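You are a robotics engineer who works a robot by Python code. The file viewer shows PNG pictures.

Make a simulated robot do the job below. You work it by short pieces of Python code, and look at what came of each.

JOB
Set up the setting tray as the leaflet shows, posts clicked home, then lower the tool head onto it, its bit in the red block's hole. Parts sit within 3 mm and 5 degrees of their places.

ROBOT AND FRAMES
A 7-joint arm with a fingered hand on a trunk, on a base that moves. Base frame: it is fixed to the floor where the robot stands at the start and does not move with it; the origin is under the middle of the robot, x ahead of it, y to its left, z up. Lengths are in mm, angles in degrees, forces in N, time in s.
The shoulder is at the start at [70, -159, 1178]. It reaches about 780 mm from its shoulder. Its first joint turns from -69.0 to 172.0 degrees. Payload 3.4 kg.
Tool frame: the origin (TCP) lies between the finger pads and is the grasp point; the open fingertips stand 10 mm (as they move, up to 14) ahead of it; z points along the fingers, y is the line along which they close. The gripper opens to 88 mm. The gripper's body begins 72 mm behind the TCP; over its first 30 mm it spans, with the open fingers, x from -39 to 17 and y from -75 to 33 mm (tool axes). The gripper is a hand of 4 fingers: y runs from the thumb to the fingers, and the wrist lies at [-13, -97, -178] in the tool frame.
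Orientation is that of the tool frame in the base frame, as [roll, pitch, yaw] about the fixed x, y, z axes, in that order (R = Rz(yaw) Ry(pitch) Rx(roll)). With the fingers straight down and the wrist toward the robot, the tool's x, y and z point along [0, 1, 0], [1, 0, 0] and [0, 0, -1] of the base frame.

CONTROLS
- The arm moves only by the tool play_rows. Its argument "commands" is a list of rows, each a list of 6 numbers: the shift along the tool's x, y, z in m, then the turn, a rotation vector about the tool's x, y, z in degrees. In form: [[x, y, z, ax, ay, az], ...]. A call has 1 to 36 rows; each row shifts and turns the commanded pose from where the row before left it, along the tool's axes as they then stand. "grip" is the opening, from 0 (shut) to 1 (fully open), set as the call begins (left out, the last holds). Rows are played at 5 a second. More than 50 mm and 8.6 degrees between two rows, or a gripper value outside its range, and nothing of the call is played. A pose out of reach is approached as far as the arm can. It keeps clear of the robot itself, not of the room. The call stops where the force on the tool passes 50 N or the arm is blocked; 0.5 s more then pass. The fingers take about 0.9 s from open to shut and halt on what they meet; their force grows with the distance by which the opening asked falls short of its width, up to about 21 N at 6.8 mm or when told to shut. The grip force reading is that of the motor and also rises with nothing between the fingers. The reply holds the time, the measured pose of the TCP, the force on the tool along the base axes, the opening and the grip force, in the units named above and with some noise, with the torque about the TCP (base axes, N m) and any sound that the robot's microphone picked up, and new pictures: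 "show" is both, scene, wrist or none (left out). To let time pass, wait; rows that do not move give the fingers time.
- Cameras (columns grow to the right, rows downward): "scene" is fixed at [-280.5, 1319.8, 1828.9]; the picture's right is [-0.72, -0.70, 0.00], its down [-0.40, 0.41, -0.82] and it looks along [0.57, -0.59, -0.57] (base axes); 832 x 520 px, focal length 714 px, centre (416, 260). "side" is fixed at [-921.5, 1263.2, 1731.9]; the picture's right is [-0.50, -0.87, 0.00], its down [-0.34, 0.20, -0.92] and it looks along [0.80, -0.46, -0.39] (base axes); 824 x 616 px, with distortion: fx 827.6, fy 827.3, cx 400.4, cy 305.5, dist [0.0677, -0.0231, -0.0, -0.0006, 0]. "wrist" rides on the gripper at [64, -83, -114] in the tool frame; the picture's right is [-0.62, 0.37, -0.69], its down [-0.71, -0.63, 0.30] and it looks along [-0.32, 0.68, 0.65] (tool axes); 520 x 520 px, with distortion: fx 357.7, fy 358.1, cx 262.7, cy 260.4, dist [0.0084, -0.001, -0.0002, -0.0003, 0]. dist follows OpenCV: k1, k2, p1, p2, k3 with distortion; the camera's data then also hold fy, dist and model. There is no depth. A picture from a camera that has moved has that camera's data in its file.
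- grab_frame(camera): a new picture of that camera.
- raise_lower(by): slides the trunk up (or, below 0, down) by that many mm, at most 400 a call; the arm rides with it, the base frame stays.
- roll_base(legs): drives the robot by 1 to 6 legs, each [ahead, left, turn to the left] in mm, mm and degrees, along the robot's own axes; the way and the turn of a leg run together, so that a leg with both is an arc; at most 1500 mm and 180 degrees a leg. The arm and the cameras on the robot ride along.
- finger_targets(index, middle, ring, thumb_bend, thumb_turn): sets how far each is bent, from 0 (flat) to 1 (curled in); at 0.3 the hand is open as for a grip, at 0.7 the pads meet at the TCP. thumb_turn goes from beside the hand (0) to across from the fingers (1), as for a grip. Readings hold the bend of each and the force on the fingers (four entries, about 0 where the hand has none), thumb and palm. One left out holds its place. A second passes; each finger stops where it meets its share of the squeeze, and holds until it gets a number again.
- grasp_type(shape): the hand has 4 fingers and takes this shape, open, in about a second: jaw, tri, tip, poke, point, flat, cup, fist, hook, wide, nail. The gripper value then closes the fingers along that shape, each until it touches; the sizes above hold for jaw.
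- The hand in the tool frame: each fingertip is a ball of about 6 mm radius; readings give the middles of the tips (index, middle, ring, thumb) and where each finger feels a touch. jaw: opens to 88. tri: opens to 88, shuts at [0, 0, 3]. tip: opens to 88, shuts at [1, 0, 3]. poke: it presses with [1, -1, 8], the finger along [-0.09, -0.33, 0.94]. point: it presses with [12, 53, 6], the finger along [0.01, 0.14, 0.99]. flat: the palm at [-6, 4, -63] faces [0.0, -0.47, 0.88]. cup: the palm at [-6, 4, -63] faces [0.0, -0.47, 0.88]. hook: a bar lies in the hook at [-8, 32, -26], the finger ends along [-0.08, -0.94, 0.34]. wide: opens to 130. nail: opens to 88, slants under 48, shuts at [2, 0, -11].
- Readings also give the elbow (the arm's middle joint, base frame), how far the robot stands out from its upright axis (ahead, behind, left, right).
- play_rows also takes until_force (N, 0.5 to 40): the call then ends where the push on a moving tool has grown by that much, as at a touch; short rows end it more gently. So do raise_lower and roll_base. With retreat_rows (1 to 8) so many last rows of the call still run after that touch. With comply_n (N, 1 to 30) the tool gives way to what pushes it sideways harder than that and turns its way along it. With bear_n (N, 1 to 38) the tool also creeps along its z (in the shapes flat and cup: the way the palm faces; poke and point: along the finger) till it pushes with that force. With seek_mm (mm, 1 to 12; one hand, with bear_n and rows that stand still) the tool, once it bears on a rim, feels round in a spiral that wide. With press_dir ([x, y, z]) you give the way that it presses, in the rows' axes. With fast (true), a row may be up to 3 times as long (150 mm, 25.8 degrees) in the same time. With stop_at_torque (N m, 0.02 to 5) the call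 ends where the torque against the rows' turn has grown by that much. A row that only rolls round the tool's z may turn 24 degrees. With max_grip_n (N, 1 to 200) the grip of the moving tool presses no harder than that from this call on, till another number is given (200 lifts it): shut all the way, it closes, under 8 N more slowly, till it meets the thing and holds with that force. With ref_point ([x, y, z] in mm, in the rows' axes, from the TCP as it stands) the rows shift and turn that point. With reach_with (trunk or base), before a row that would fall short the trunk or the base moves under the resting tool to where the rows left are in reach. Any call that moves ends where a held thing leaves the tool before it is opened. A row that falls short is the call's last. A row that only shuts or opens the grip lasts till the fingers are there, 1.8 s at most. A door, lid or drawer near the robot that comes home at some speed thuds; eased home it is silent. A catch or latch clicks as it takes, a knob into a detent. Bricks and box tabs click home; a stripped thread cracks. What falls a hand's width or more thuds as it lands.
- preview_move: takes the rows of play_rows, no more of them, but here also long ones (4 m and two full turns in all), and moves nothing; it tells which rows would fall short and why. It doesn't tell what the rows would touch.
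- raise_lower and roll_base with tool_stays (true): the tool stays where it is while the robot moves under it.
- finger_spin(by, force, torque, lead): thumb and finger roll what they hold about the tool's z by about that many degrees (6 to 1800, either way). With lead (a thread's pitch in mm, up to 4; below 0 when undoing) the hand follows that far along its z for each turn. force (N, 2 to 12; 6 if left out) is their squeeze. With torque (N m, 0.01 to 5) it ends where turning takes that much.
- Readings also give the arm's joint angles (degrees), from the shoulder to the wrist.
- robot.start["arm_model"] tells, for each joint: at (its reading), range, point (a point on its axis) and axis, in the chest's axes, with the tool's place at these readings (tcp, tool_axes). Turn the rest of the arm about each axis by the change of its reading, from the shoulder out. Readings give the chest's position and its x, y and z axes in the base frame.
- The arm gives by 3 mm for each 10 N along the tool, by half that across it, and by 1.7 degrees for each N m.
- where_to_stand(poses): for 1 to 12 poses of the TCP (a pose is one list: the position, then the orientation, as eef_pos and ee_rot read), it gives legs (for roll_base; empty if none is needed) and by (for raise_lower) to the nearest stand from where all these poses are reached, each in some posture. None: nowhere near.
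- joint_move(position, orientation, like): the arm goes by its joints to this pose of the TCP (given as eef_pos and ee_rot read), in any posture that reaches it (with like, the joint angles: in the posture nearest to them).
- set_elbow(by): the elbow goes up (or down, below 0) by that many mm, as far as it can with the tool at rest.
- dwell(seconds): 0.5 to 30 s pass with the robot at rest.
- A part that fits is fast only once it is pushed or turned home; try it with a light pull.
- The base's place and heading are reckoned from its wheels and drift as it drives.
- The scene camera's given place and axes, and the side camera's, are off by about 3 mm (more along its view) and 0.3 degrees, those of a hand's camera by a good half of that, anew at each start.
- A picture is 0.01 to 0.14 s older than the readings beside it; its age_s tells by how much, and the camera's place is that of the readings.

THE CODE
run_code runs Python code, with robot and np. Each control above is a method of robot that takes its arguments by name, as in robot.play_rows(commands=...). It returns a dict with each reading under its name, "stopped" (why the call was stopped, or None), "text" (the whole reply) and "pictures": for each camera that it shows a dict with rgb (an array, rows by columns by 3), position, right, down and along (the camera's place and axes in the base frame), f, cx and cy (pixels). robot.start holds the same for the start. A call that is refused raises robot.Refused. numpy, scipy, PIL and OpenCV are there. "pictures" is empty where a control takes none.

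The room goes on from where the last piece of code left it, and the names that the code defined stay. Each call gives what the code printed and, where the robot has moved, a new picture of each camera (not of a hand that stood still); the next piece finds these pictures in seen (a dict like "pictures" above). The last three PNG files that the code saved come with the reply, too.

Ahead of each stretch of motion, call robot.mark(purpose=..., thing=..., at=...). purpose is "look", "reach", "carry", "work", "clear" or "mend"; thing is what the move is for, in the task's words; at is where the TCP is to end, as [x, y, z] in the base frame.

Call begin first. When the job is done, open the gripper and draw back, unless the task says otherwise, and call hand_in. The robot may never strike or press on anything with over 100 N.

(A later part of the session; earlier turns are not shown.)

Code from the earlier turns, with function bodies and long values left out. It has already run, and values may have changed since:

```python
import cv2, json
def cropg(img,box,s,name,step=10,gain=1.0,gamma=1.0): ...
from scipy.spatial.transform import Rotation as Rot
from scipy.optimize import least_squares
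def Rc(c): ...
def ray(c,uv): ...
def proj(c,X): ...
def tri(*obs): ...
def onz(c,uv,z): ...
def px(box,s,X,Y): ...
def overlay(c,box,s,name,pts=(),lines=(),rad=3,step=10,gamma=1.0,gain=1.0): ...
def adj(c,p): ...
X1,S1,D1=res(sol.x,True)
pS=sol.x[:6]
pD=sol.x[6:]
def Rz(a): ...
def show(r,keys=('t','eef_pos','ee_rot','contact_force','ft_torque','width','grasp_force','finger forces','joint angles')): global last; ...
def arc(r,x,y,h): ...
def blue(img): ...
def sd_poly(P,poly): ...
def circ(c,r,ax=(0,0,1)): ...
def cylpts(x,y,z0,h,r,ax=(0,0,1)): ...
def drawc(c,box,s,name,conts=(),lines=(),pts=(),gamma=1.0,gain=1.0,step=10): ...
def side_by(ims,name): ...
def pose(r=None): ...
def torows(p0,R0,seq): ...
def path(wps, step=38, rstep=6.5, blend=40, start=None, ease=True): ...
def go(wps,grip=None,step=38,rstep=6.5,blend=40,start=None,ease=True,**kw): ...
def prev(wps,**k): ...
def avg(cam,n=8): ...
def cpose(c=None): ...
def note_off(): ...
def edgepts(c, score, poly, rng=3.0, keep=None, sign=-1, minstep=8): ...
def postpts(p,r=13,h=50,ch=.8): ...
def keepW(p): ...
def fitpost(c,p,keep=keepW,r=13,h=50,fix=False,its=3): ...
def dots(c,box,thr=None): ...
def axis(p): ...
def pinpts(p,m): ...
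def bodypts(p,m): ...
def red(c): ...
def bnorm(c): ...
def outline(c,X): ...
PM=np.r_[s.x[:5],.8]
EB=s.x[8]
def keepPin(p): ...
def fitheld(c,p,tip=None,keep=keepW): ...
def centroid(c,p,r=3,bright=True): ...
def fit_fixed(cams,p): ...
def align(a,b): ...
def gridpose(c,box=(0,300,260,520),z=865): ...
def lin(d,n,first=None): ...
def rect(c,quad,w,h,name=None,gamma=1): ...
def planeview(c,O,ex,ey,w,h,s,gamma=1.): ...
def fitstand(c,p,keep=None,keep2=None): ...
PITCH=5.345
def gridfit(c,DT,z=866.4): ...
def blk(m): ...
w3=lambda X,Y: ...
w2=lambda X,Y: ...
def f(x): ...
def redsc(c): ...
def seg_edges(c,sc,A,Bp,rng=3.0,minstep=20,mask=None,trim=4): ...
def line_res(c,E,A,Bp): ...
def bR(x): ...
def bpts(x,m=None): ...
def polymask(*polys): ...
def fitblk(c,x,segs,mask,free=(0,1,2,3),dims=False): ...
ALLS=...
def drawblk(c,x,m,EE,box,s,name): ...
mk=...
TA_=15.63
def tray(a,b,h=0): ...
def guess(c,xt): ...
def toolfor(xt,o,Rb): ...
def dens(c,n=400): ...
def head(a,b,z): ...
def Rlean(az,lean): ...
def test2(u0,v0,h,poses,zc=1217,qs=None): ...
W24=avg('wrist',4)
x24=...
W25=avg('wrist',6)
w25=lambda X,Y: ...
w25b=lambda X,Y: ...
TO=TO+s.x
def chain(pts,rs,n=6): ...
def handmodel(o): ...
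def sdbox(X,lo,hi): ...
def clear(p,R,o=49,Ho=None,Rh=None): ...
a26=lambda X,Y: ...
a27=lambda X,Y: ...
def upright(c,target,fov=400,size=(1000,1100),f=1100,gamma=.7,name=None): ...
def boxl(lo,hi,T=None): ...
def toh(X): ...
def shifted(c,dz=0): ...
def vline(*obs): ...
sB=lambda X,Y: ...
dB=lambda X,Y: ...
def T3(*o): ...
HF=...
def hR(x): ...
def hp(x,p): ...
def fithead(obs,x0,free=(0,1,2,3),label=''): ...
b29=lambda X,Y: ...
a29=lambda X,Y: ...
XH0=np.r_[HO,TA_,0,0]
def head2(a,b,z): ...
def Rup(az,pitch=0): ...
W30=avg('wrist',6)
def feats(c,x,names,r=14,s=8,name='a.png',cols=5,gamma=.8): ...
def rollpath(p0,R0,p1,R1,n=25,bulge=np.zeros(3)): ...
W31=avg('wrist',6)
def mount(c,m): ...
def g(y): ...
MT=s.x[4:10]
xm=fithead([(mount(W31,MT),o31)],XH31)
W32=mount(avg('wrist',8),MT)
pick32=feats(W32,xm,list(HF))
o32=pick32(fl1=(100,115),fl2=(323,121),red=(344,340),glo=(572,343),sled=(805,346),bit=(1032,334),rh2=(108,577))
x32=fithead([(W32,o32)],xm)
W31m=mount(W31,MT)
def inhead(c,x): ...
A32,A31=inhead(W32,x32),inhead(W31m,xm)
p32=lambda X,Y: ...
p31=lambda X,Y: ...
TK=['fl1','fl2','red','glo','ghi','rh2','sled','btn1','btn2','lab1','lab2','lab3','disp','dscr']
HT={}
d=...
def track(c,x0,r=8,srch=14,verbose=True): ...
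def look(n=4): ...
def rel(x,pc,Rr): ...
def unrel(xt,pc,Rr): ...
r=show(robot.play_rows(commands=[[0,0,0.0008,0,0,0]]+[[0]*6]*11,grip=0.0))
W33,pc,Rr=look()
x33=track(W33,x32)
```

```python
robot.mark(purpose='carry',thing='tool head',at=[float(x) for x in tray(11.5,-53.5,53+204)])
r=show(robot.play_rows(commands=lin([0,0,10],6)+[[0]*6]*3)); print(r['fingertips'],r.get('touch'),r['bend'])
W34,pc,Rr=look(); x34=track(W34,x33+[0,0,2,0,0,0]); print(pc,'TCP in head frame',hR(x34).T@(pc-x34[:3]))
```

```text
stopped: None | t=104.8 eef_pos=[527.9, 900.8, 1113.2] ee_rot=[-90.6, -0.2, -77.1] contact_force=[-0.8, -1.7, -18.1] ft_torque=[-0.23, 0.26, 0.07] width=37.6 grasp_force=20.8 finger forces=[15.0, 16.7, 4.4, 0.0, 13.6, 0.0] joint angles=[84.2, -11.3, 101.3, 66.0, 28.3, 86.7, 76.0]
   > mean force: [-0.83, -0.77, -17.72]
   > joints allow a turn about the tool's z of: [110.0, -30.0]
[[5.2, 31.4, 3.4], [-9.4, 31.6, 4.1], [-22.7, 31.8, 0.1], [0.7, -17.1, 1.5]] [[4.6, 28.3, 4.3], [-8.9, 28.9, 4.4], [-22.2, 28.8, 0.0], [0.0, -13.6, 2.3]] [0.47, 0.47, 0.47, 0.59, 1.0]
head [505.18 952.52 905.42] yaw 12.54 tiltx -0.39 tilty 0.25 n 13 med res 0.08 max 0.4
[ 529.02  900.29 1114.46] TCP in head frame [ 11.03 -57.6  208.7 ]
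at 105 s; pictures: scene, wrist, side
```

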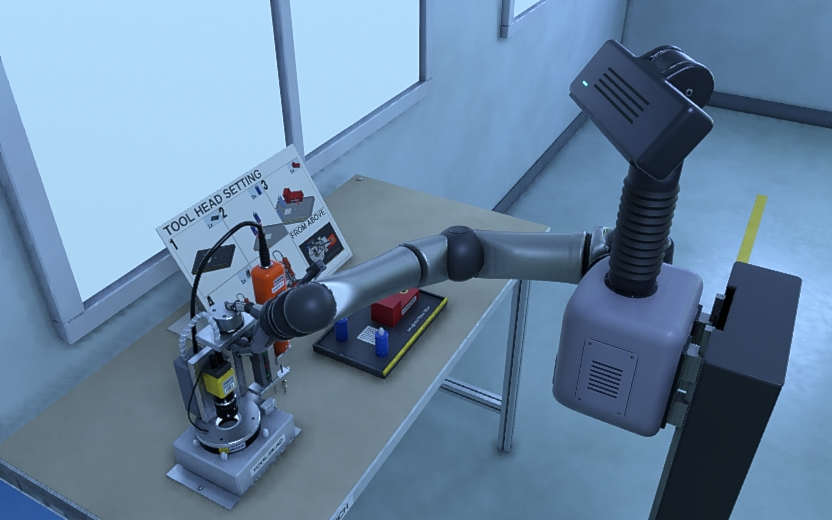

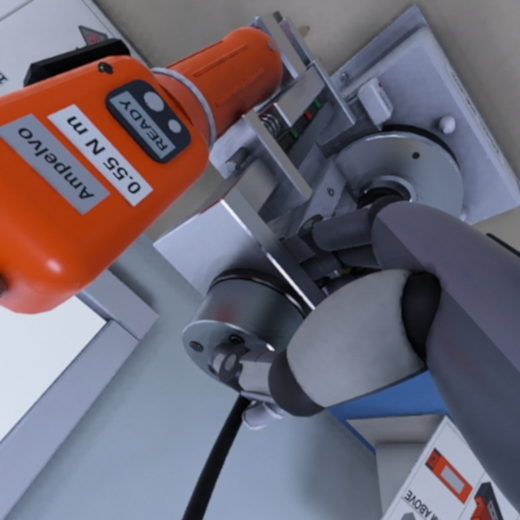

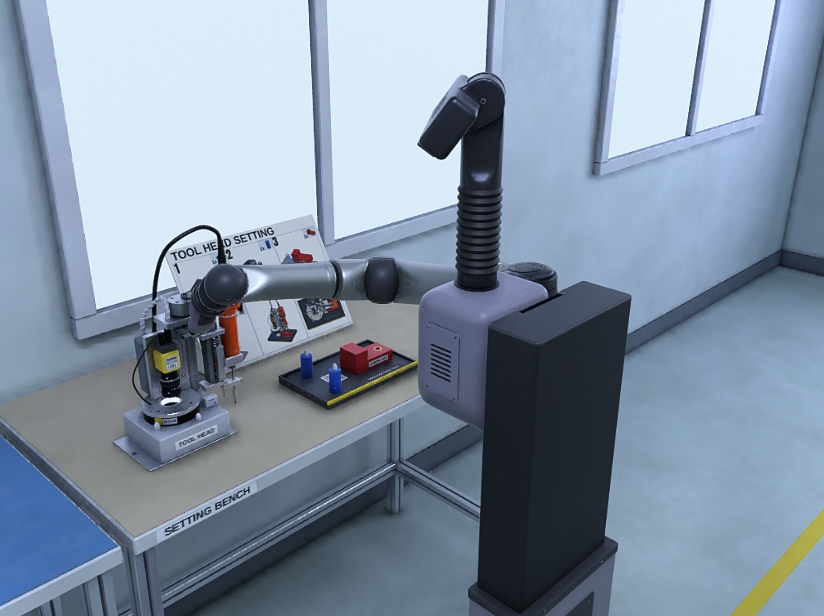

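```python
r=show(robot.play_rows(commands=lin([0,0,9],5)+[[0]*6]*4)); print(r['fingertips'],r.get('touch'),r['bend'])
W35,pc,Rr=look(); x35=track(W35,x34+[0,0,5,0,0,0]); print(pc,'TCP in head frame',hR(x35).T@(pc-x35[:3]))
```

```text
stopped: None | t=108.1 eef_pos=[528.8, 900.8, 1127.1] ee_rot=[-90.2, 0.0, -77.4] contact_force=[-0.5, -0.2, -17.7] ft_torque=[-0.16, 0.23, 0.04] width=39.0 grasp_force=21.5 finger forces=[16.5, 15.9, 3.6, 0.0, 13.1, 0.0] joint angles=[85.5, -11.1, 102.1, 66.6, 28.9, 87.7, 75.7]
   > mean force: [-0.84, -0.46, -18.43]
   > joints allow a turn about the tool's z of: [110.0, -30.0]
[[5.6, 31.9, 4.2], [-9.3, 32.6, 4.3], [-24.1, 34.7, 0.8], [0.2, -15.9, 2.0]] [[4.9, 31.0, 4.1], [-9.4, 29.9, 5.5], [-23.6, 30.4, -0.1], [0.3, -12.2, 1.7]] [0.45, 0.45, 0.45, 0.59, 1.0]
head [508.68 955.12 917.52] yaw 12.01 tiltx 0.18 tilty -0.86 n 13 med res 0.09 max 0.7
[ 528.87  899.47 1127.91] TCP in head frame [ 11.33 -57.95 210.43]
at 108 s; pictures: scene, wrist, side
```

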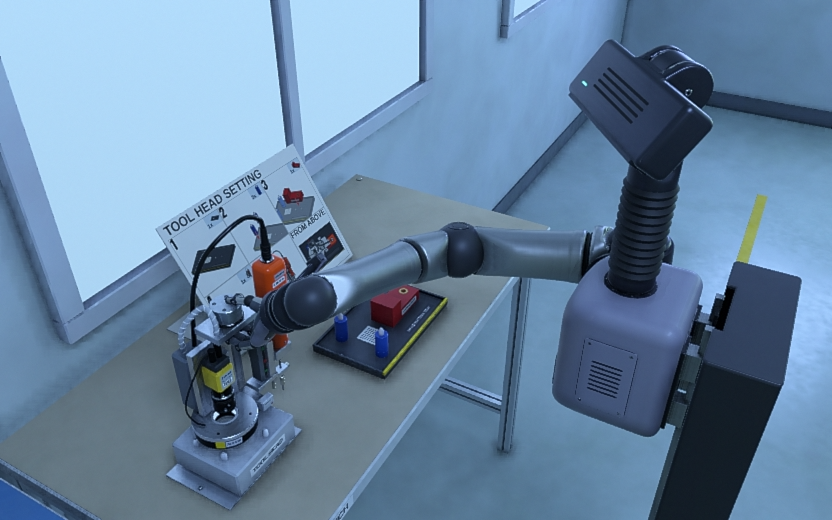

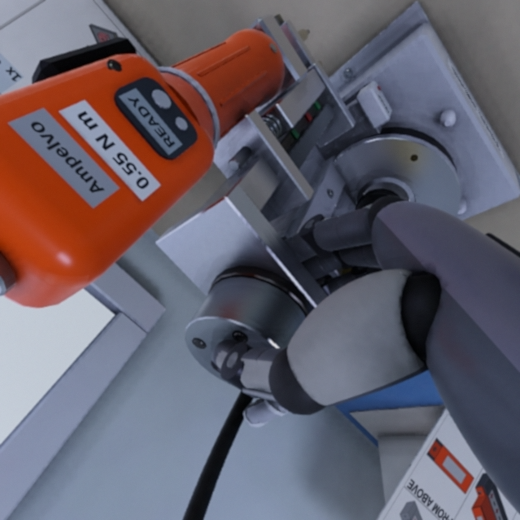

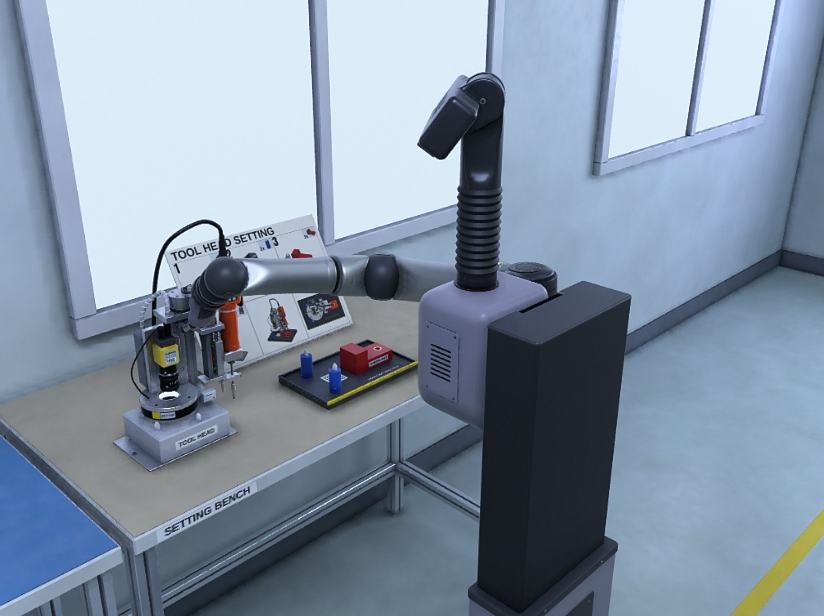

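```python
for i in range(2):
    r=show(robot.dwell(seconds=1.5)); print(r['fingertips'],r['bend'])
    W36,pc,Rr=look(3); x36=track(W36,x35); print(pc,'TCP in head frame',hR(x36).T@(pc-x36[:3]))
```

```text
stopped: None | t=109.6 eef_pos=[528.3, 900.9, 1126.9] ee_rot=[-90.2, 0.0, -77.4] contact_force=[-0.2, -0.1, -19.0] ft_torque=[-0.18, 0.17, 0.01] width=39.0 grasp_force=21.4 finger forces=[16.5, 15.4, 3.6, 0.1, 13.4, 0.0] joint angles=[85.5, -11.1, 102.0, 66.7, 28.9, 87.8, 75.7]
   > mean force: [-0.2, -0.32, -18.07]
[[5.6, 31.9, 4.2], [-9.3, 32.6, 4.3], [-24.1, 34.7, 0.8], [0.2, -15.9, 2.0]] [0.46, 0.45, 0.45, 0.59, 1.0]
head [508.61 954.79 917.2 ] yaw 12.14 tiltx 0.09 tilty -0.98 n 13 med res 0.08 max 0.4
[ 528.4   899.49 1127.66] TCP in head frame [ 11.31 -57.91 210.39]
stopped: None | t=111.1 eef_pos=[528.4, 900.9, 1126.9] ee_rot=[-90.2, 0.0, -77.3] contact_force=[-0.6, -0.1, -17.7] ft_torque=[-0.19, 0.21, 0.0] width=39.0 grasp_force=21.3 finger forces=[16.5, 15.5, 3.6, 0.1, 13.3, 0.0] joint angles=[85.4, -11.1, 102.0, 66.7, 28.9, 87.8, 75.7]
   > mean force: [-0.34, -0.13, -17.88]
[[5.6, 31.9, 4.2], [-9.3, 32.6, 4.3], [-24.1, 34.7, 0.8], [0.2, -15.9, 2.0]] [0.45, 0.45, 0.45, 0.59, 1.0]
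head [508.68 954.81 917.2 ] yaw 12.15 tiltx 0.09 tilty -0.98 n 13 med res 0.08 max 0.4
[ 528.5   899.48 1127.65] TCP in head frame [ 11.31 -57.91 210.38]
at 111 s; pictures: scene, wrist, side
```

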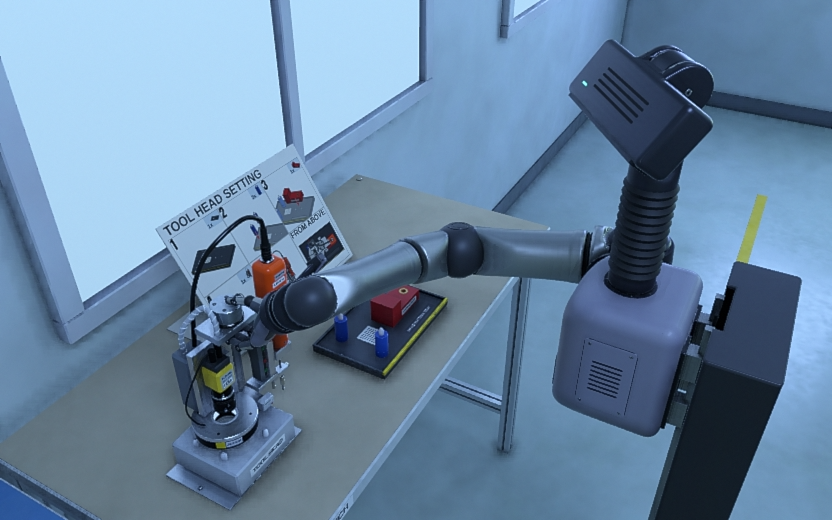

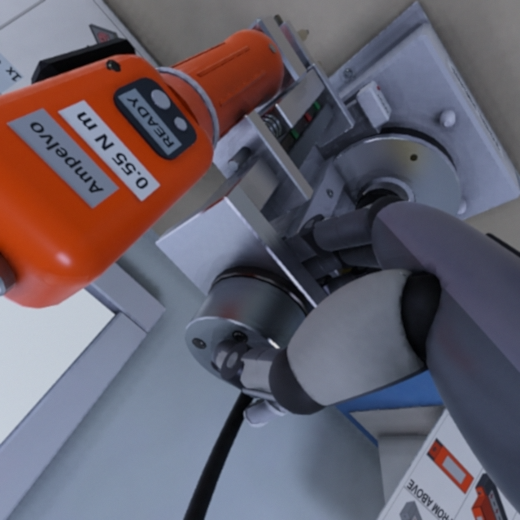

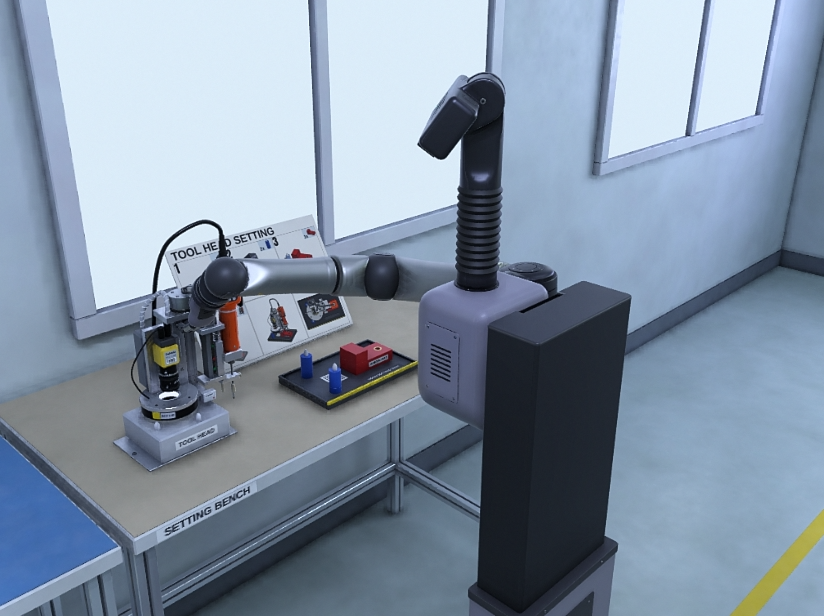

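```python
W30m=mount(W30,MT)
q=fitstand(W30m,np.r_[tray(48.3,38,0)+[-3.2,1.4,-.5],0,0]); print('predicted',tray(48.3,38,0))
TO=TO+(q[:3]-tray(48.3,38,0))*0.5+np.array([-3.5,1.2,-1.5])*0.5; print(TO)
xt=rel(x36,pc,Rr); RB=2.4
Rh=Rz(TA_-.3); t2,Rn=toolfor(xt,tray(0,RB,53+23),Rh); print(t2)
wp=[(pc+[0,0,58],Rr),(np.r_[(t2+Rz(TA_)@[0,150,0])[:2],pc[2]+58],Rn),(np.r_[t2[:2],pc[2]+52],Rn),(t2,Rn)]
rows,seq=path(wp,step=22,blend=25,start=(pc,Rr))
print(len(rows)); prev(wp+[(t2-[0,0,35],Rn),(t2+Rz(TA_)@[-60,0,-35],Rn)],start=(pc,Rr))
for p,R in seq[::2]:
    x=unrel(xt,p,R); print((Rz(-TA_)@(x[:3]-TO)).round(),(Rz(-TA_)@(hp(x,HF['bit'])-TO)).round())
```

```text
post bottom [585.09 640.07 871.15] sd 0.45219390757834405 128 21 tool [-271.86   47.54  285.88]
predicted [597.31 634.66 865.74]
[553.17 588.36 867.69]
[ 578.75  537.81 1154.08]
22
16 rows every row is in reach
fingertips at the last pose, as now bent (base frame): [[525.0, 518.0, 1084.0], [521.0, 533.0, 1084.0], [514.0, 545.0, 1083.0], [522.0, 523.0, 1133.0]]
[ 56. 365.  58.] [ 48. 227.  28.]
[ 56. 364.  97.] [ 48. 226.  67.]
[ 46. 327. 108.] [ 40. 189.  78.]
[ 35. 285. 108.] [ 30. 147.  78.]
[ 24. 243. 108.] [ 20. 105.  78.]
[ 13. 201. 108.] [11. 63. 78.]
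[  2. 159. 108.] [ 1. 21. 78.]
[  0. 116. 106.] [ -1. -22.  76.]
[  0.  73. 104.] [ -1. -65.  75.]
[ -0.  30. 103.] [  -1. -108.   73.]
[ 0.  3. 85.] [  -1. -136.   55.]
at 111 s; pictures: scene, wrist, side
```

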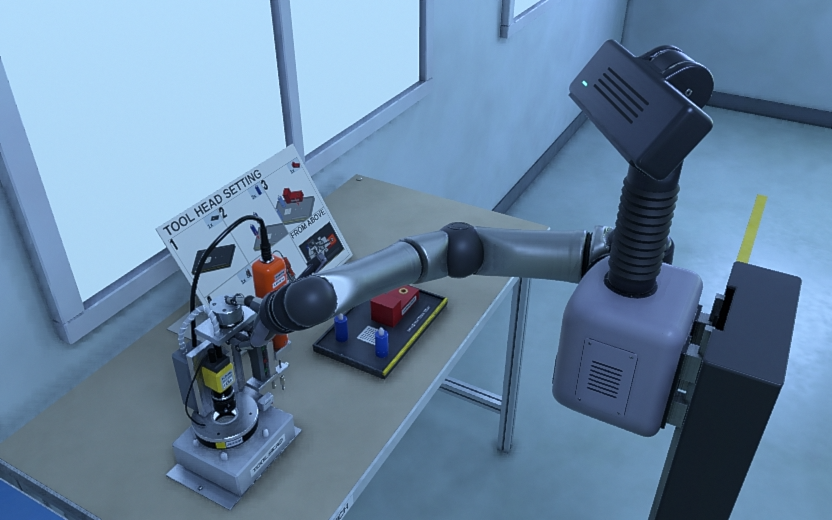

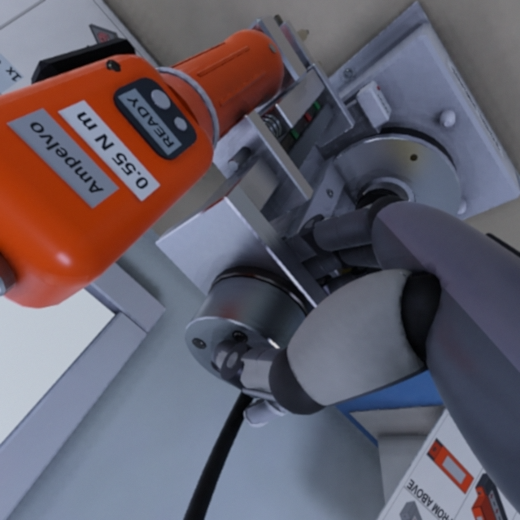

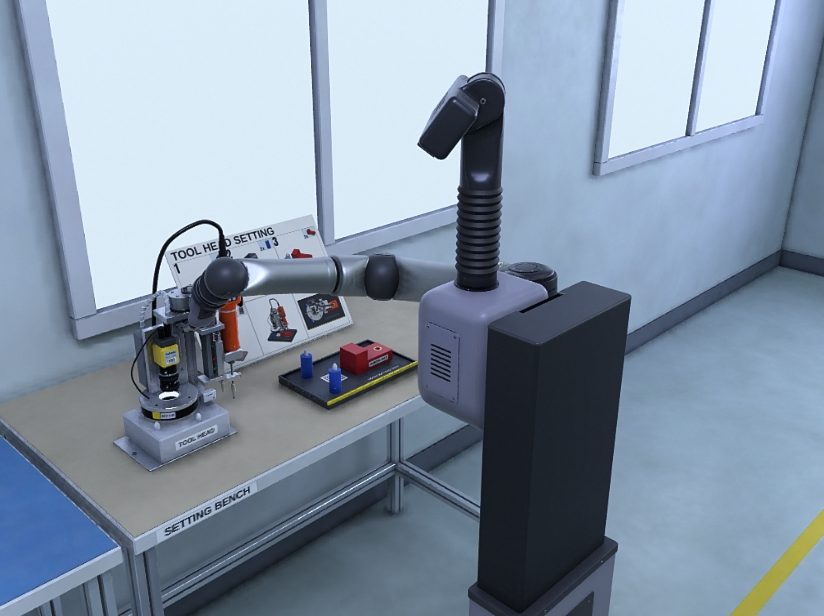

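```python
TO=np.array([554.5,585.8,865.0])
t2,Rn=toolfor(xt,tray(0,RB,53+27),Rh)
wp=[(pc+[0,0,58],Rr),(np.r_[(t2+Rz(TA_)@[0,150,0])[:2],pc[2]+58],Rn),(np.r_[t2[:2],pc[2]+54],Rn),(t2,Rn)]
r=go(wp,step=20,blend=22,start=(pc,Rr)); print(r['fingertips'],r.get('touch'),r['trunk travel left (down, up)'])
W37,pc,Rr=look(6); x37=track(W37,unrel(xt,pc,Rr)); print(pc,'TCP in head frame',hR(x37).T@(pc-x37[:3]))
```

```text
stopped: None | t=117.3 eef_pos=[580.8, 535.9, 1152.7] ee_rot=[-91.4, 0.0, -73.9] contact_force=[-0.5, -0.7, -18.3] ft_torque=[-0.13, 0.13, 0.05] width=39.6 grasp_force=21.1 finger forces=[17.3, 13.3, 2.9, 0.0, 13.1, 0.1] joint angles=[75.5, 63.3, 119.6, 122.9, 50.5, 78.0, 56.0]
   > joints allow a turn about the tool's z of: [90.0, -360.0]
[[5.6, 31.9, 4.2], [-9.4, 34.1, 3.2], [-23.1, 35.3, 0.8], [0.3, -14.5, 1.7]] [[4.9, 30.3, 4.3], [-8.9, 30.5, 4.9], [-23.3, 31.3, 1.1], [-0.2, -10.8, 0.8]] [-815.0, 25.0]
head [557.51 587.54 942.67] yaw 13.67 tiltx -0.29 tilty -0.50 n 12 med res 0.16 max 1.0
[ 580.21  534.47 1154.32] TCP in head frame [ 11.38 -58.   211.26]
at 117 s; pictures: scene, wrist, side
```

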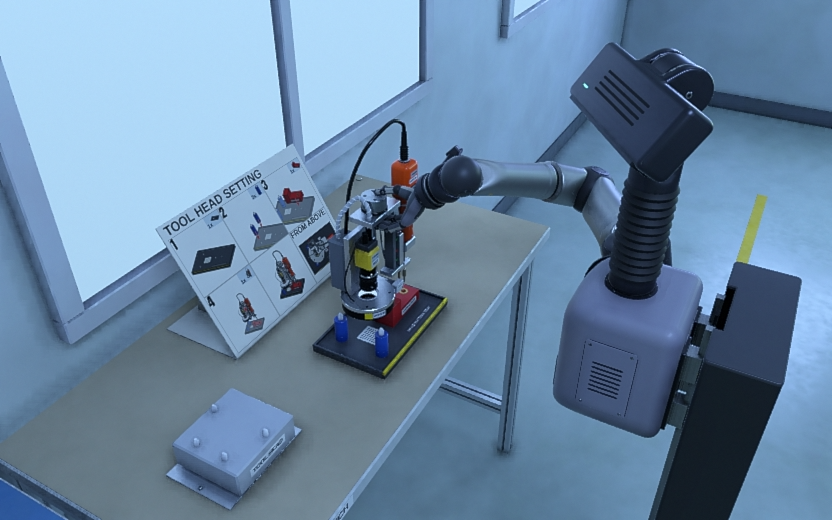

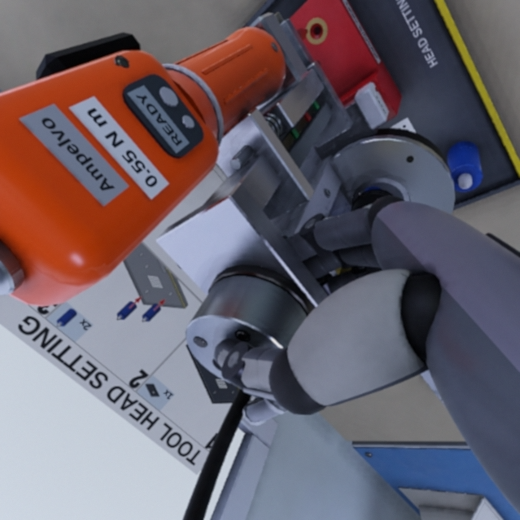

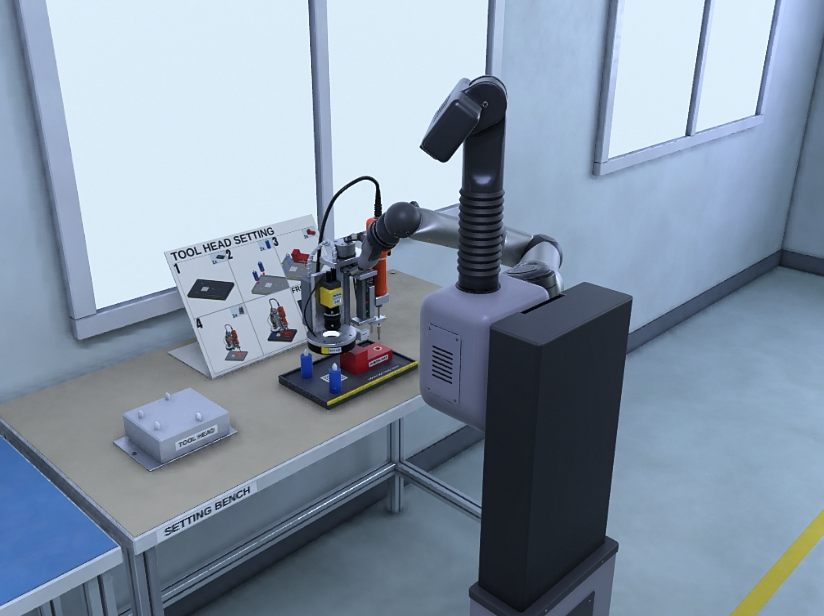

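```python
S37=adj(avg('scene',10),pS); D37=adj(avg('side',10),pD)
xb=np.r_[tray(0,-42.3,-.6),TA_,0,0]; Pq=bpts(xb)
overlay(W37,(275,0,415,140),8,'a.png',[Pq['hole'],hp(x37,HF['bit'])],[np.linspace(Pq[a],Pq[b],8) for a,b in ALLS],gamma=.8)
pn=np.r_[tray(-48.3,38,-.4),0,0]
overlay(W37,(385,105,520,225),8,'b.png',[],[outline(W37,bodypts(pn,PM)),outline(W37,pinpts(pn,PM)),circ(hp(x37,[0,0,31.3]),53.7,hR(x37)[:,2])],gamma=.7)
side_by([cropg(S37['rgb'],(330,255,425,365),8,None,10,gamma=.8),cropg(D37['rgb'],(295,300,400,400),8,None,10,gamma=.8)],'c.png')
```

```text
at 117 s; pictures: a.png, b.png, c.png
```

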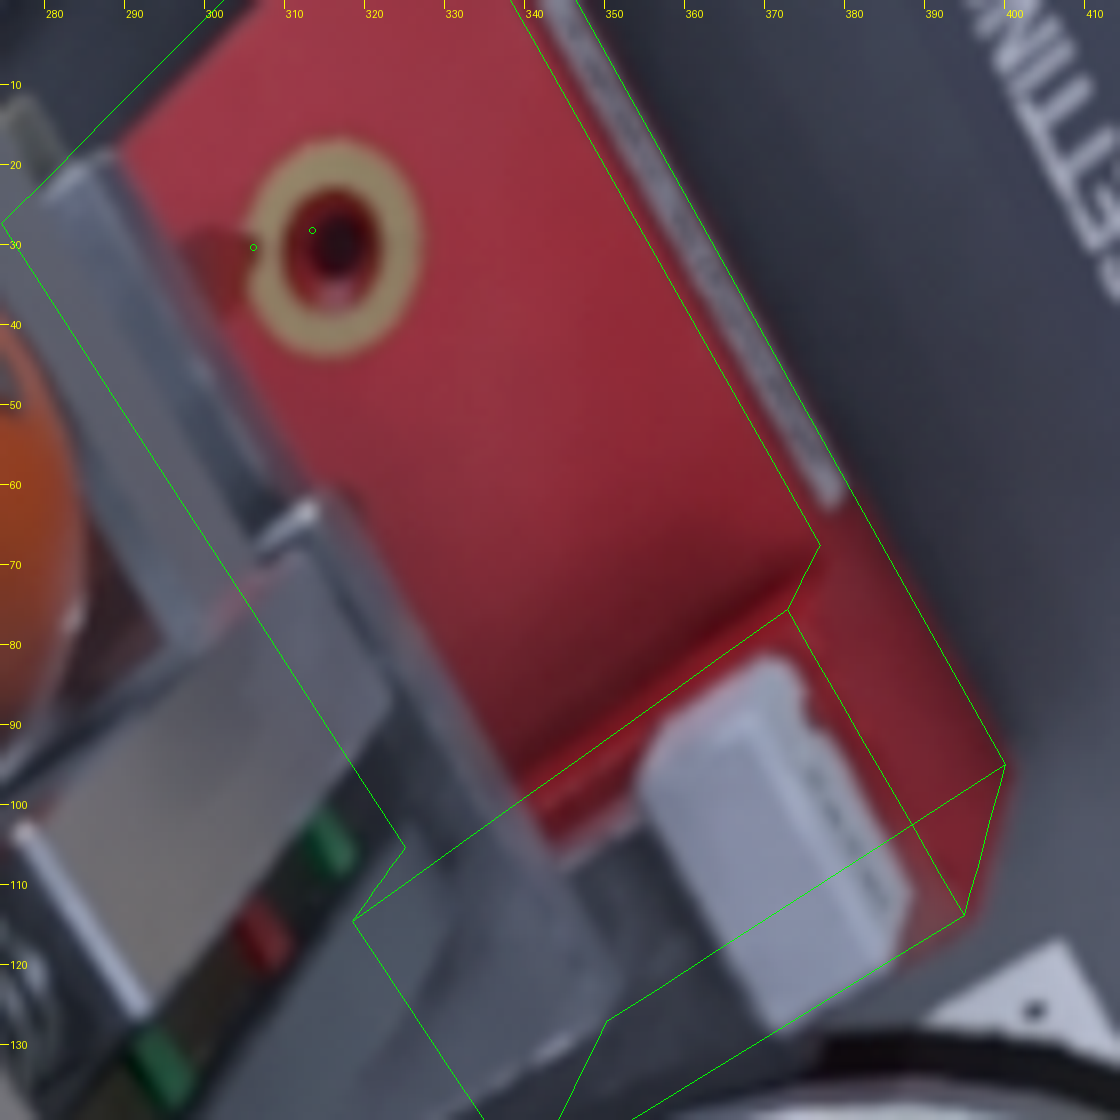

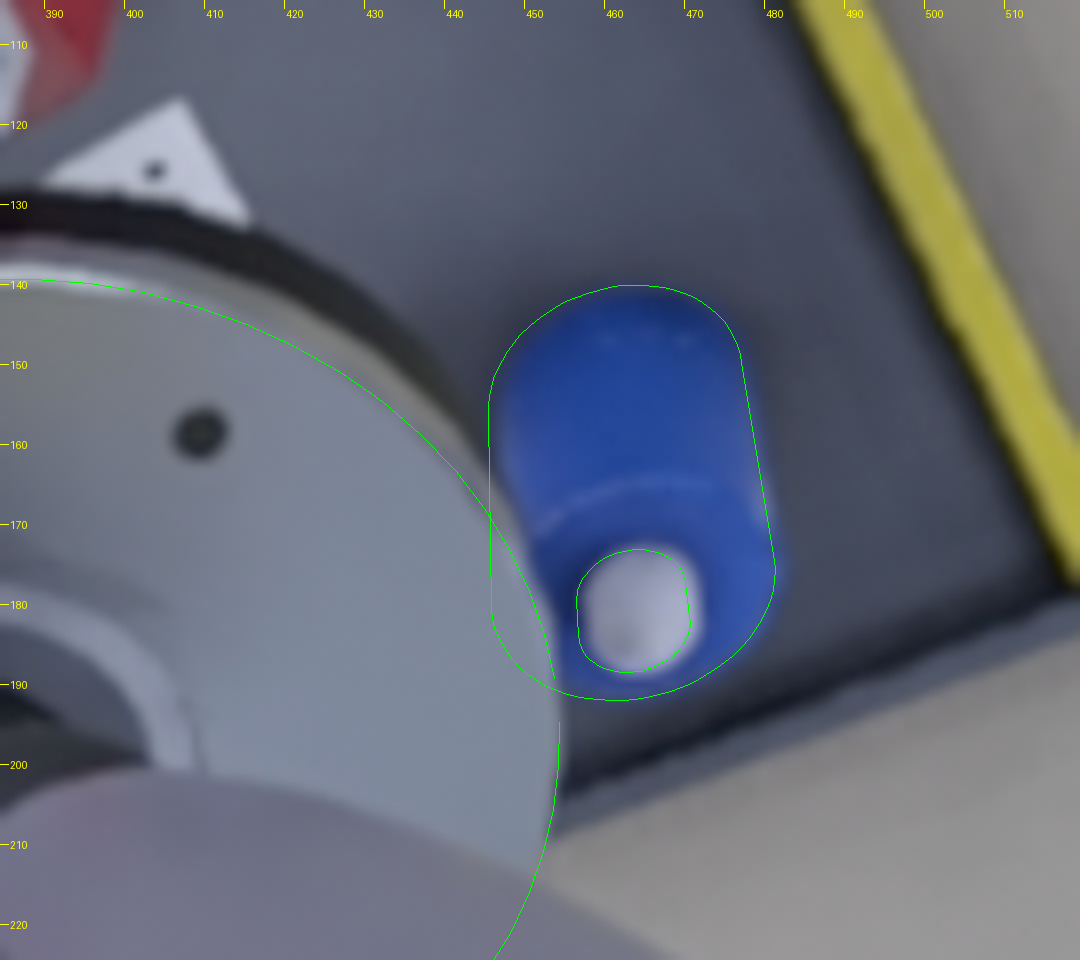

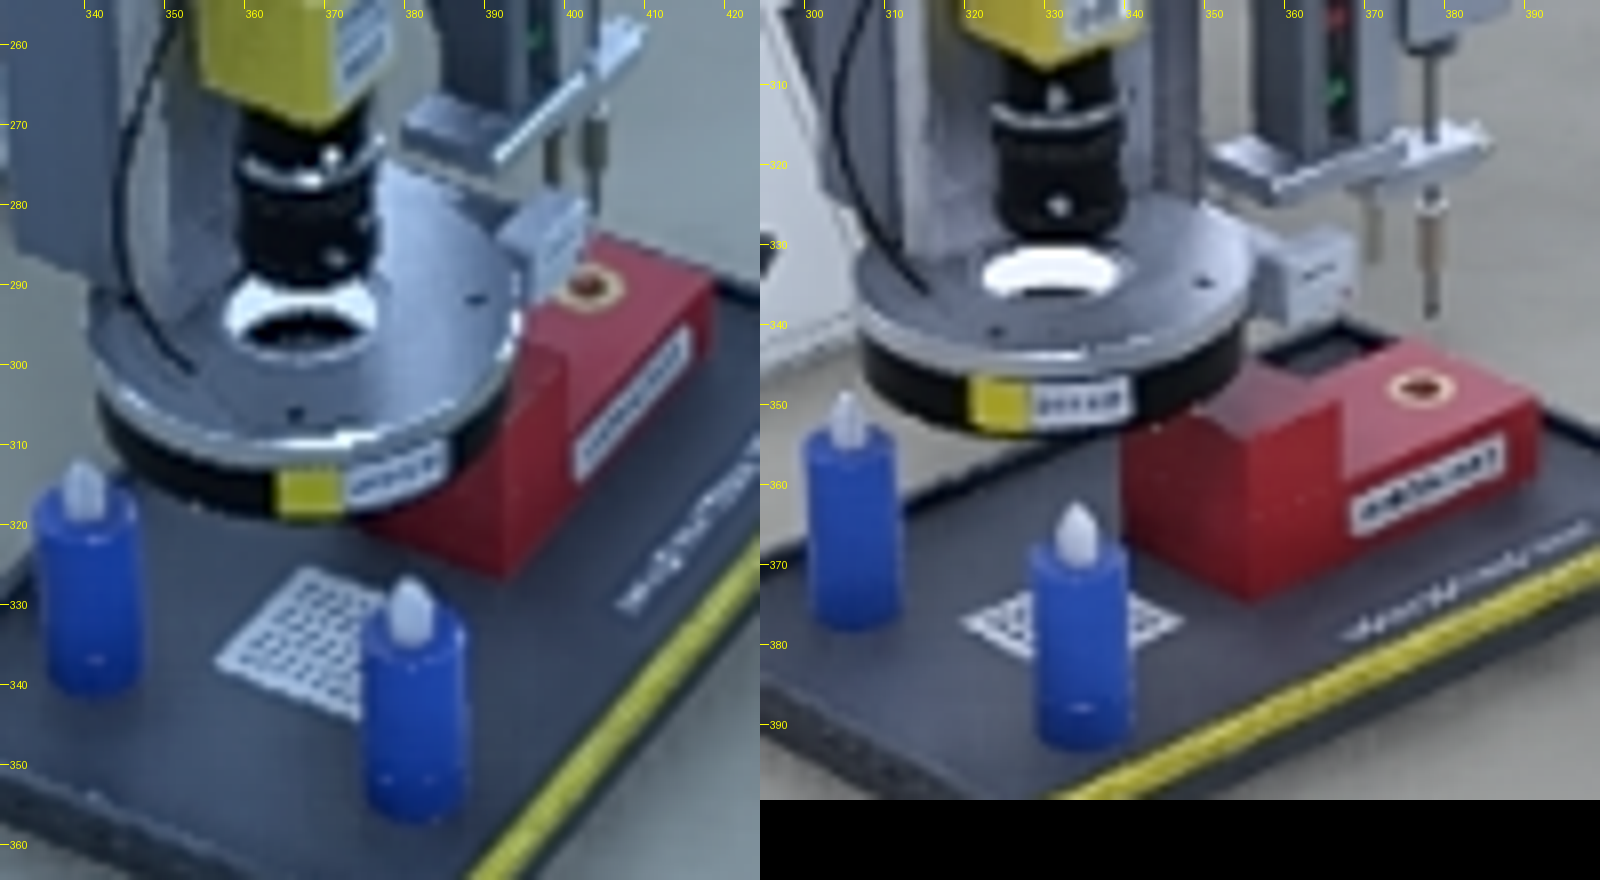

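```python
def ringcentre(c,p,r=16):
    a=c['rgb'].astype(float); x0,y0=int(p[0])-r,int(p[1])-r; x0=max(x0,0); y0=max(y0,0); sub=a[y0:y0+2*r+1,x0:x0+2*r+1]
    big=cv2.resize((sub[...,1]-0.55*sub[...,0]).astype(np.float32),None,fx=8,fy=8,interpolation=cv2.INTER_CUBIC); thr=(np.median(big)+np.percentile(big,97))/2
    cs,hh=cv2.findContours((big>thr).astype(np.uint8),cv2.RETR_CCOMP,cv2.CHAIN_APPROX_NONE)
    inner=[c_ for c_,h_ in zip(cs,hh[0]) if h_[3]>=0 and len(c_)>100]
    e=cv2.fitEllipse(max(inner,key=len)); return np.array(e[0])/8+[x0,y0]-.4375,np.array(e[1])/8
hq,sz=ringcentre(W24,proj(W24,bpts(x24)['hole'])); DT24=dots(W24,(0,205,75,320)); g24=gridfit(W24,DT24)
x24b,_,EE=fitblk(W24,np.r_[x24[:4],0,0],[('nLb','nRb'),('nLb','fLb'),('fLb','fLt'),('fLt','fT'),('fT','nT'),('fI','fRt'),('nRt','nRb')],mk|polymask([(90,372),(150,325),(160,332),(100,385)],[(70,380),(150,440),(145,462),(65,395)]))
print('hole in block',bR(x24b).T@(onz(W24,hq,x24b[2]+26.2)-x24b[:3]),sz,'in tray',Rz(-g24[1])@(onz(W24,hq,g24[0][2]+25.7)-g24[0]))
TF=dict(hole=[0,-135.8,25.7],nLb=[-27.15,-42.3,-.5],nLt=[-27.15,-42.3,51.9],dot=[-3*PITCH,-3*PITCH,0],pinN=[-48.3,38,67.2],pinF=[48.3,38,67.2],calNR=[-22.1,-22.1,0],calFL=[22.1,22.1,0],calNL=[-22.1,22.1,0])
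ta=lambda X,Y:px((275,0),8,X,Y); tb=lambda X,Y:px((385,105),8,X,Y)
hq,sz=ringcentre(W37,ta(334,249)); print(hq,ta(334,249),sz)
def fittray(c,o,x0,keep=None,post=True):
    x=np.array(x0,float)
    for it in range(3):
        pp=lambda x:np.r_[x[:3]+Rz(x[3])@[-48.3,38,-.4],0,0]
        E=edgepts(c,bnorm(c),proj(c,bodypts(pp(x),PM)),3,keep); E2=edgepts(c,red(c),proj(c,pinpts(pp(x),PM)),3,keep,minstep=30)
        def g(y):
            R=[2*(proj(c,y[:3]+Rz(y[3])@TF[k])-u) for k,u in o.items()]
            if post: R+=[.4*(sd_poly(E,proj(c,bodypts(pp(y),PM)))-EB),.5*sd_poly(E2,proj(c,pinpts(pp(y),PM)))]
            return np.concatenate(R)
        s=least_squares(g,x,loss='soft_l1',f_scale=.5); x=s.x
    print('tray',x,(s.fun[:2*len(o)]/2).round(1),'rms %.2f'%np.std(s.fun)); return x
t37=fittray(W37,dict(hole=hq,nLb=ta(1016,767),dot=tb(154,171)),np.r_[TO,TA_],keep=lambda p:p[0]>456 or p[1]<160)
def report(x,t):
    Rt_=Rz(t[3]); print('ring centre',Rt_.T@(x[:3]-t[:3]),'bit',Rt_.T@(hp(x,HF['bit'])-t[:3]),'yaw %.2f'%(x[3]-t[3]),'tilt',x[4:])
report(x37,t37)
sc_=lambda X,Y:px((330,255),8,X,Y); dc_=lambda X,Y:px((295,300),8,X-760,Y)
def fixedfit(obsS,obsD,trS,trD,cS,cD,free=(0,1,2,3)):
    tf=np.r_[np.mean([X1['cal%d'%i] for i in(1,2,3,4)],0),15.0]; cams=[]
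    for c,tr in((cS,trS),(cD,trD)):
        c=dict(c); e=np.array([u-proj(c,tf[:3]+Rz(tf[3])@TF[k]) for k,u in tr.items()]); print('  tray marks',e.round(1).tolist()); c['cx']=c['cx']+e[:,0].mean(); c['cy']=c['cy']+e[:,1].mean(); cams.append(c)
    x=fithead([(cams[0],obsS),(cams[1],obsD)],np.r_[tf[:3]+[0,0,70],15,0,0],free=free); report(x,tf)
fixedfit(dict(rh1=sc_(295,413),rh2=sc_(476,299),glo=sc_(539,40)),dict(rh1=dc_(996,331),rh2=dc_(1205,283),glo=dc_(1338,90),red=dc_(1338,17),bit=dc_(1431,317)),
 dict(hole=sc_(590,287),pinN=sc_(408,579),pinF=sc_(79,461),calFL=None or sc_(300,566)) if False else dict(hole=sc_(590,287),pinN=sc_(408,579),pinF=sc_(79,461),calNL=sc_(212,661)),
 dict(hole=dc_(1421,388),pinN=dc_(1076,503),pinF=dc_(846,392)),S37,D37)
```

```text
Traceback (most recent call last):
  File "code77", line 8, in <module>
    hq,sz=ringcentre(W24,proj(W24,bpts(x24)['hole'])); DT24=dots(W24,(0,205,75,320)); g24=gridfit(W24,DT24)
          ~~~~~~~~~~^^^^^^^^^^^^^^^^^^^^^^^^^^^^^^^^^
  File "code77", line 7, in ringcentre
    e=cv2.fitEllipse(max(inner,key=len)); return np.array(e[0])/8+[x0,y0]-.4375,np.array(e[1])/8
                     ~~~^^^^^^^^^^^^^^^
ValueError: max() iterable argument is empty
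at 117 s; pictures: none, as the robot has not moved
```

```python
def ringcentre(c,p,r=16):
    a=c['rgb'].astype(float); x0,y0=max(int(p[0])-r,0),max(int(p[1])-r,0); sub=a[y0:y0+2*r+1,x0:x0+2*r+1,1]
    big=cv2.resize(sub.astype(np.float32),None,fx=8,fy=8,interpolation=cv2.INTER_CUBIC); thr=np.percentile(big,95)*.66
    cs,hh=cv2.findContours((big>thr).astype(np.uint8),cv2.RETR_CCOMP,cv2.CHAIN_APPROX_NONE)
    inner=[c_ for c_,h_ in zip(cs,hh[0]) if h_[3]>=0 and len(c_)>100]
    e=cv2.fitEllipse(max(inner,key=len)); return np.array(e[0])/8+[x0,y0]-.4375,np.array(e[1])/8
DT24=dots(W24,(0,205,75,320)); g24=gridfit(W24,DT24)
try:
    hq,sz=ringcentre(W24,(177,409)); print(hq,sz,'hole in tray',Rz(-g24[1])@(onz(W24,hq,g24[0][2]+25.7)-g24[0]))
except Exception as e: print('fail',e)
cropg(W24['rgb'],(155,388,200,432),14,'a.png',5)
TF=dict(hole=[0,-135.8,25.7],nLb=[-27.15,-42.3,-.5],nLt=[-27.15,-42.3,51.9],dot=[-3*PITCH,-3*PITCH,0],pinN=[-48.3,38,67.2],pinF=[48.3,38,67.2],calNR=[-22.1,-22.1,0],calFL=[22.1,22.1,0],calNL=[-22.1,22.1,0])
ta=lambda X,Y:px((275,0),8,X,Y); tb=lambda X,Y:px((385,105),8,X,Y)
hq=ta(334,249)
def fittray(c,o,x0,keep=None,post=True):
    x=np.array(x0,float)
    for it in range(3):
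        pp=lambda x:np.r_[x[:3]+Rz(x[3])@[-48.3,38,-.4],0,0]
        E=edgepts(c,bnorm(c),proj(c,bodypts(pp(x),PM)),3,keep); E2=edgepts(c,red(c),proj(c,pinpts(pp(x),PM)),3,keep,minstep=30)
        def g(y):
            R=[2*(proj(c,y[:3]+Rz(y[3])@TF[k])-u) for k,u in o.items()]
            if post: R+=[.4*(sd_poly(E,proj(c,bodypts(pp(y),PM)))-EB),.5*sd_poly(E2,proj(c,pinpts(pp(y),PM)))]
            return np.concatenate(R)
        s=least_squares(g,x,loss='soft_l1',f_scale=.5); x=s.x
    print('tray',x,(s.fun[:2*len(o)]/2).round(1),'rms %.2f'%np.std(s.fun)); return x
t37=fittray(W37,dict(hole=hq,nLb=ta(1016,767),dot=tb(154,171)),np.r_[TO,TA_],keep=lambda p:p[0]>456 or p[1]<160)
def report(x,t):
    Rt_=Rz(t[3]); print('ring centre',Rt_.T@(x[:3]-t[:3]),'bit',Rt_.T@(hp(x,HF['bit'])-t[:3]),'yaw %.2f'%(x[3]-t[3]),'tilt',x[4:])
report(x37,t37)
sc_=lambda X,Y:px((330,255),8,X,Y); dc_=lambda X,Y:px((295,300),8,X-760,Y)
def fixedfit(obsS,obsD,trS,trD,cS,cD,free=(0,1,2,3)):
    tf=np.r_[np.mean([X1['cal%d'%i] for i in(1,2,3,4)],0),15.0]; cams=[]
    for c,tr in((cS,trS),(cD,trD)):
        c=dict(c); e=np.array([u-proj(c,tf[:3]+Rz(tf[3])@TF[k]) for k,u in tr.items()]); print('  tray marks',e.round(1).tolist()); c['cx']=c['cx']+e[:,0].mean(); c['cy']=c['cy']+e[:,1].mean(); cams.append(c)
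    x=fithead([(cams[0],obsS),(cams[1],obsD)],np.r_[tf[:3]+[0,0,70],15,0,0],free=free); report(x,tf)
fixedfit(dict(rh1=sc_(295,413),rh2=sc_(476,299),glo=sc_(539,40)),dict(rh1=dc_(996,331),rh2=dc_(1205,283),glo=dc_(1338,90),red=dc_(1338,17),bit=dc_(1431,317)),
 dict(hole=sc_(590,287),pinN=sc_(408,579),pinF=sc_(79,461),calNL=sc_(212,661)),dict(hole=dc_(1421,388),pinN=dc_(1076,503),pinF=dc_(846,392)),S37,D37)
```

```text
grid centre [558.3  582.97 863.17] ang 15.70 sd 0.04 28
fail max() iterable argument is empty
tray [553.7  587.91 861.83  15.8 ] [-0.5 -0.4  0.1  0.7  0.2  0.2] rms 0.18
ring centre [ 3.56 -1.39 80.84] bit [  -1.13 -139.66   51.74] yaw -2.13 tilt [-0.29 -0.5 ]
  tray marks [[-0.5, 0.6], [-0.4, -0.6], [0.1, -0.0], [-18.6, -7.3]]
  tray marks [[-1.0, 0.3], [-0.0, -0.3], [0.2, 0.1]]
 head [536.77 588.95 954.89  13.74   0.     0.  ] rms 0.48 [-0.3  0.8  0.1  0.8 -1.2 -0.3  0.1 -0.   0.2 -0.3  0.1 -0.3  0.  -0.4  0.6  0.3]
ring centre [-15.89  16.49  87.88] bit [ -18.73 -121.68   58.08] yaw -1.26 tilt [0. 0.]
at 117 s; pictures: a.png
```

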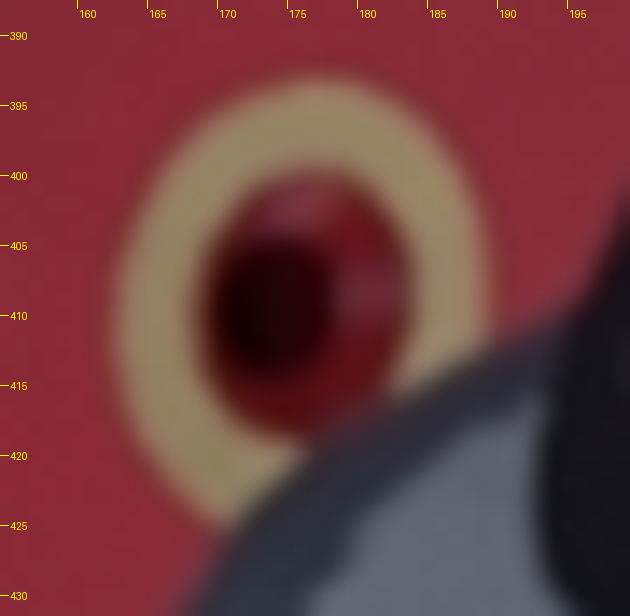

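```python
print('hole in tray',Rz(-g24[1])@(onz(W24,px((155,388),14,304,305),g24[0][2]+25.7)-g24[0]))
fixedfit(dict(rh1=sc_(295,413),rh2=sc_(476,299),glo=sc_(539,40)),dict(rh1=dc_(996,331),rh2=dc_(1205,283),glo=dc_(1338,90),red=dc_(1338,17),bit=dc_(1431,317)),
 dict(hole=sc_(590,287),pinN=sc_(408,579),pinF=sc_(79,461),calFL=sc_(212,661)),dict(hole=dc_(1421,388),pinN=dc_(1076,503),pinF=dc_(846,392)),S37,D37)
# ring body radius from the picture taken in front of it
c=inhead(W25,XH0+np.r_[0,0,0,0,0,0]); 
for q in [(40,25),(150,150),(240,235),(330,300),(420,340),(475,355)]:
    X=onz(c,w25(*q),0); print(X.round(1),np.linalg.norm(X[:2]).round(1))
```

```text
hole in tray [   0.36 -135.73   25.7 ]
  tray marks [[-0.5, 0.6], [-0.4, -0.6], [0.1, -0.0], [-0.2, -0.3]]
  tray marks [[-1.0, 0.3], [-0.0, -0.3], [0.2, 0.1]]
 head [559.37 578.58 943.4   13.04   0.     0.  ] rms 0.25 [ 0.2 -0.3  0.5  0.2 -0.3 -0.2 -0.1 -0.2 -0.2 -0.2 -0.1  0.2 -0.2  0.2  0.3  0.4]
ring centre [ 3.26  0.63 76.39] bit [  -1.28 -137.49   46.59] yaw -1.96 tilt [0. 0.]
[-49.7   5.8   0. ] 50.0
[-46.6 -11.1   0. ] 47.9
[-42.  -23.4   0. ] 48.1
[-34.7 -33.9   0. ] 48.5
[-23.8 -41.9   0. ] 48.2
[-15.5 -45.9   0. ] 48.4
at 117 s; pictures: none, as the robot has not moved
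```

```python
xt=rel(x37,pc,Rr)
Rh=Rz(t37[3]-.05); bit_now=hp(x37,HF['bit'])
bit_new=bit_now+Rz(t37[3])@[1.3,3.5,-13]
t3,Rn=toolfor(xt,bit_new-Rh@np.array(HF['bit']),Rh); print(t3-pc,Rot.from_matrix(Rn@Rr.T).as_rotvec(degrees=True))
rows,seq=path([(t3,Rn)],step=4,rstep=1,start=(pc,Rr))
r=show(robot.play_rows(commands=rows+[[0]*6]*2)); print(r['fingertips'])
W38,pc,Rr=look(6); x38=track(W38,unrel(xt,pc,Rr)); print(pc,'TCP in head frame',hR(x38).T@(pc-x38[:3]))
S38=adj(avg('scene',10),pS); D38=adj(avg('side',10),pD)
tp=lambda t,k:t[:3]+Rz(t[3])@np.array(TF[k])
overlay(W38,(275,0,415,140),8,'a.png',[tp(t37,k) for k in('hole','nLb','dot')]+[hp(x38,HF['bit'])],gamma=.8)
overlay(W38,(385,105,520,225),8,'b.png',[],[circ(hp(x38,[0,0,31.3]),53.7,hR(x38)[:,2])],gamma=.7)
side_by([cropg(S38['rgb'],(330,255,425,365),8,None,10,gamma=.8),cropg(D38['rgb'],(295,300,400,400),8,None,10,gamma=.8)],'c.png')
```

```text
[ -0.29   2.7  -12.68] [0.15 0.56 2.08]
stopped: None | t=118.8 eef_pos=[580.4, 536.2, 1141.0] ee_rot=[-91.8, 0.1, -72.1] contact_force=[-1.3, -0.1, -18.9] ft_torque=[-0.17, 0.08, 0.01] width=39.8 grasp_force=20.7 finger forces=[17.3, 13.5, 2.9, 0.0, 13.1, 0.1] joint angles=[74.1, 64.3, 118.8, 123.1, 50.5, 75.0, 54.9]
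   > mean force: [-0.04, 0.06, -18.31]
   > joints allow a turn about the tool's z of: [80.0, -360.0]
[[5.6, 31.9, 4.2], [-8.9, 33.6, 3.9], [-23.1, 35.3, 0.8], [0.3, -14.5, 1.7]]
head [553.71 589.66 930.46] yaw 15.64 tiltx -0.28 tilty 0.06 n 12 med res 0.17 max 0.9
[ 580.14  537.81 1142.08] TCP in head frame [ 11.26 -58.08 211.36]
at 119 s; pictures: scene, wrist, side, a.png, b.png, c.png
```

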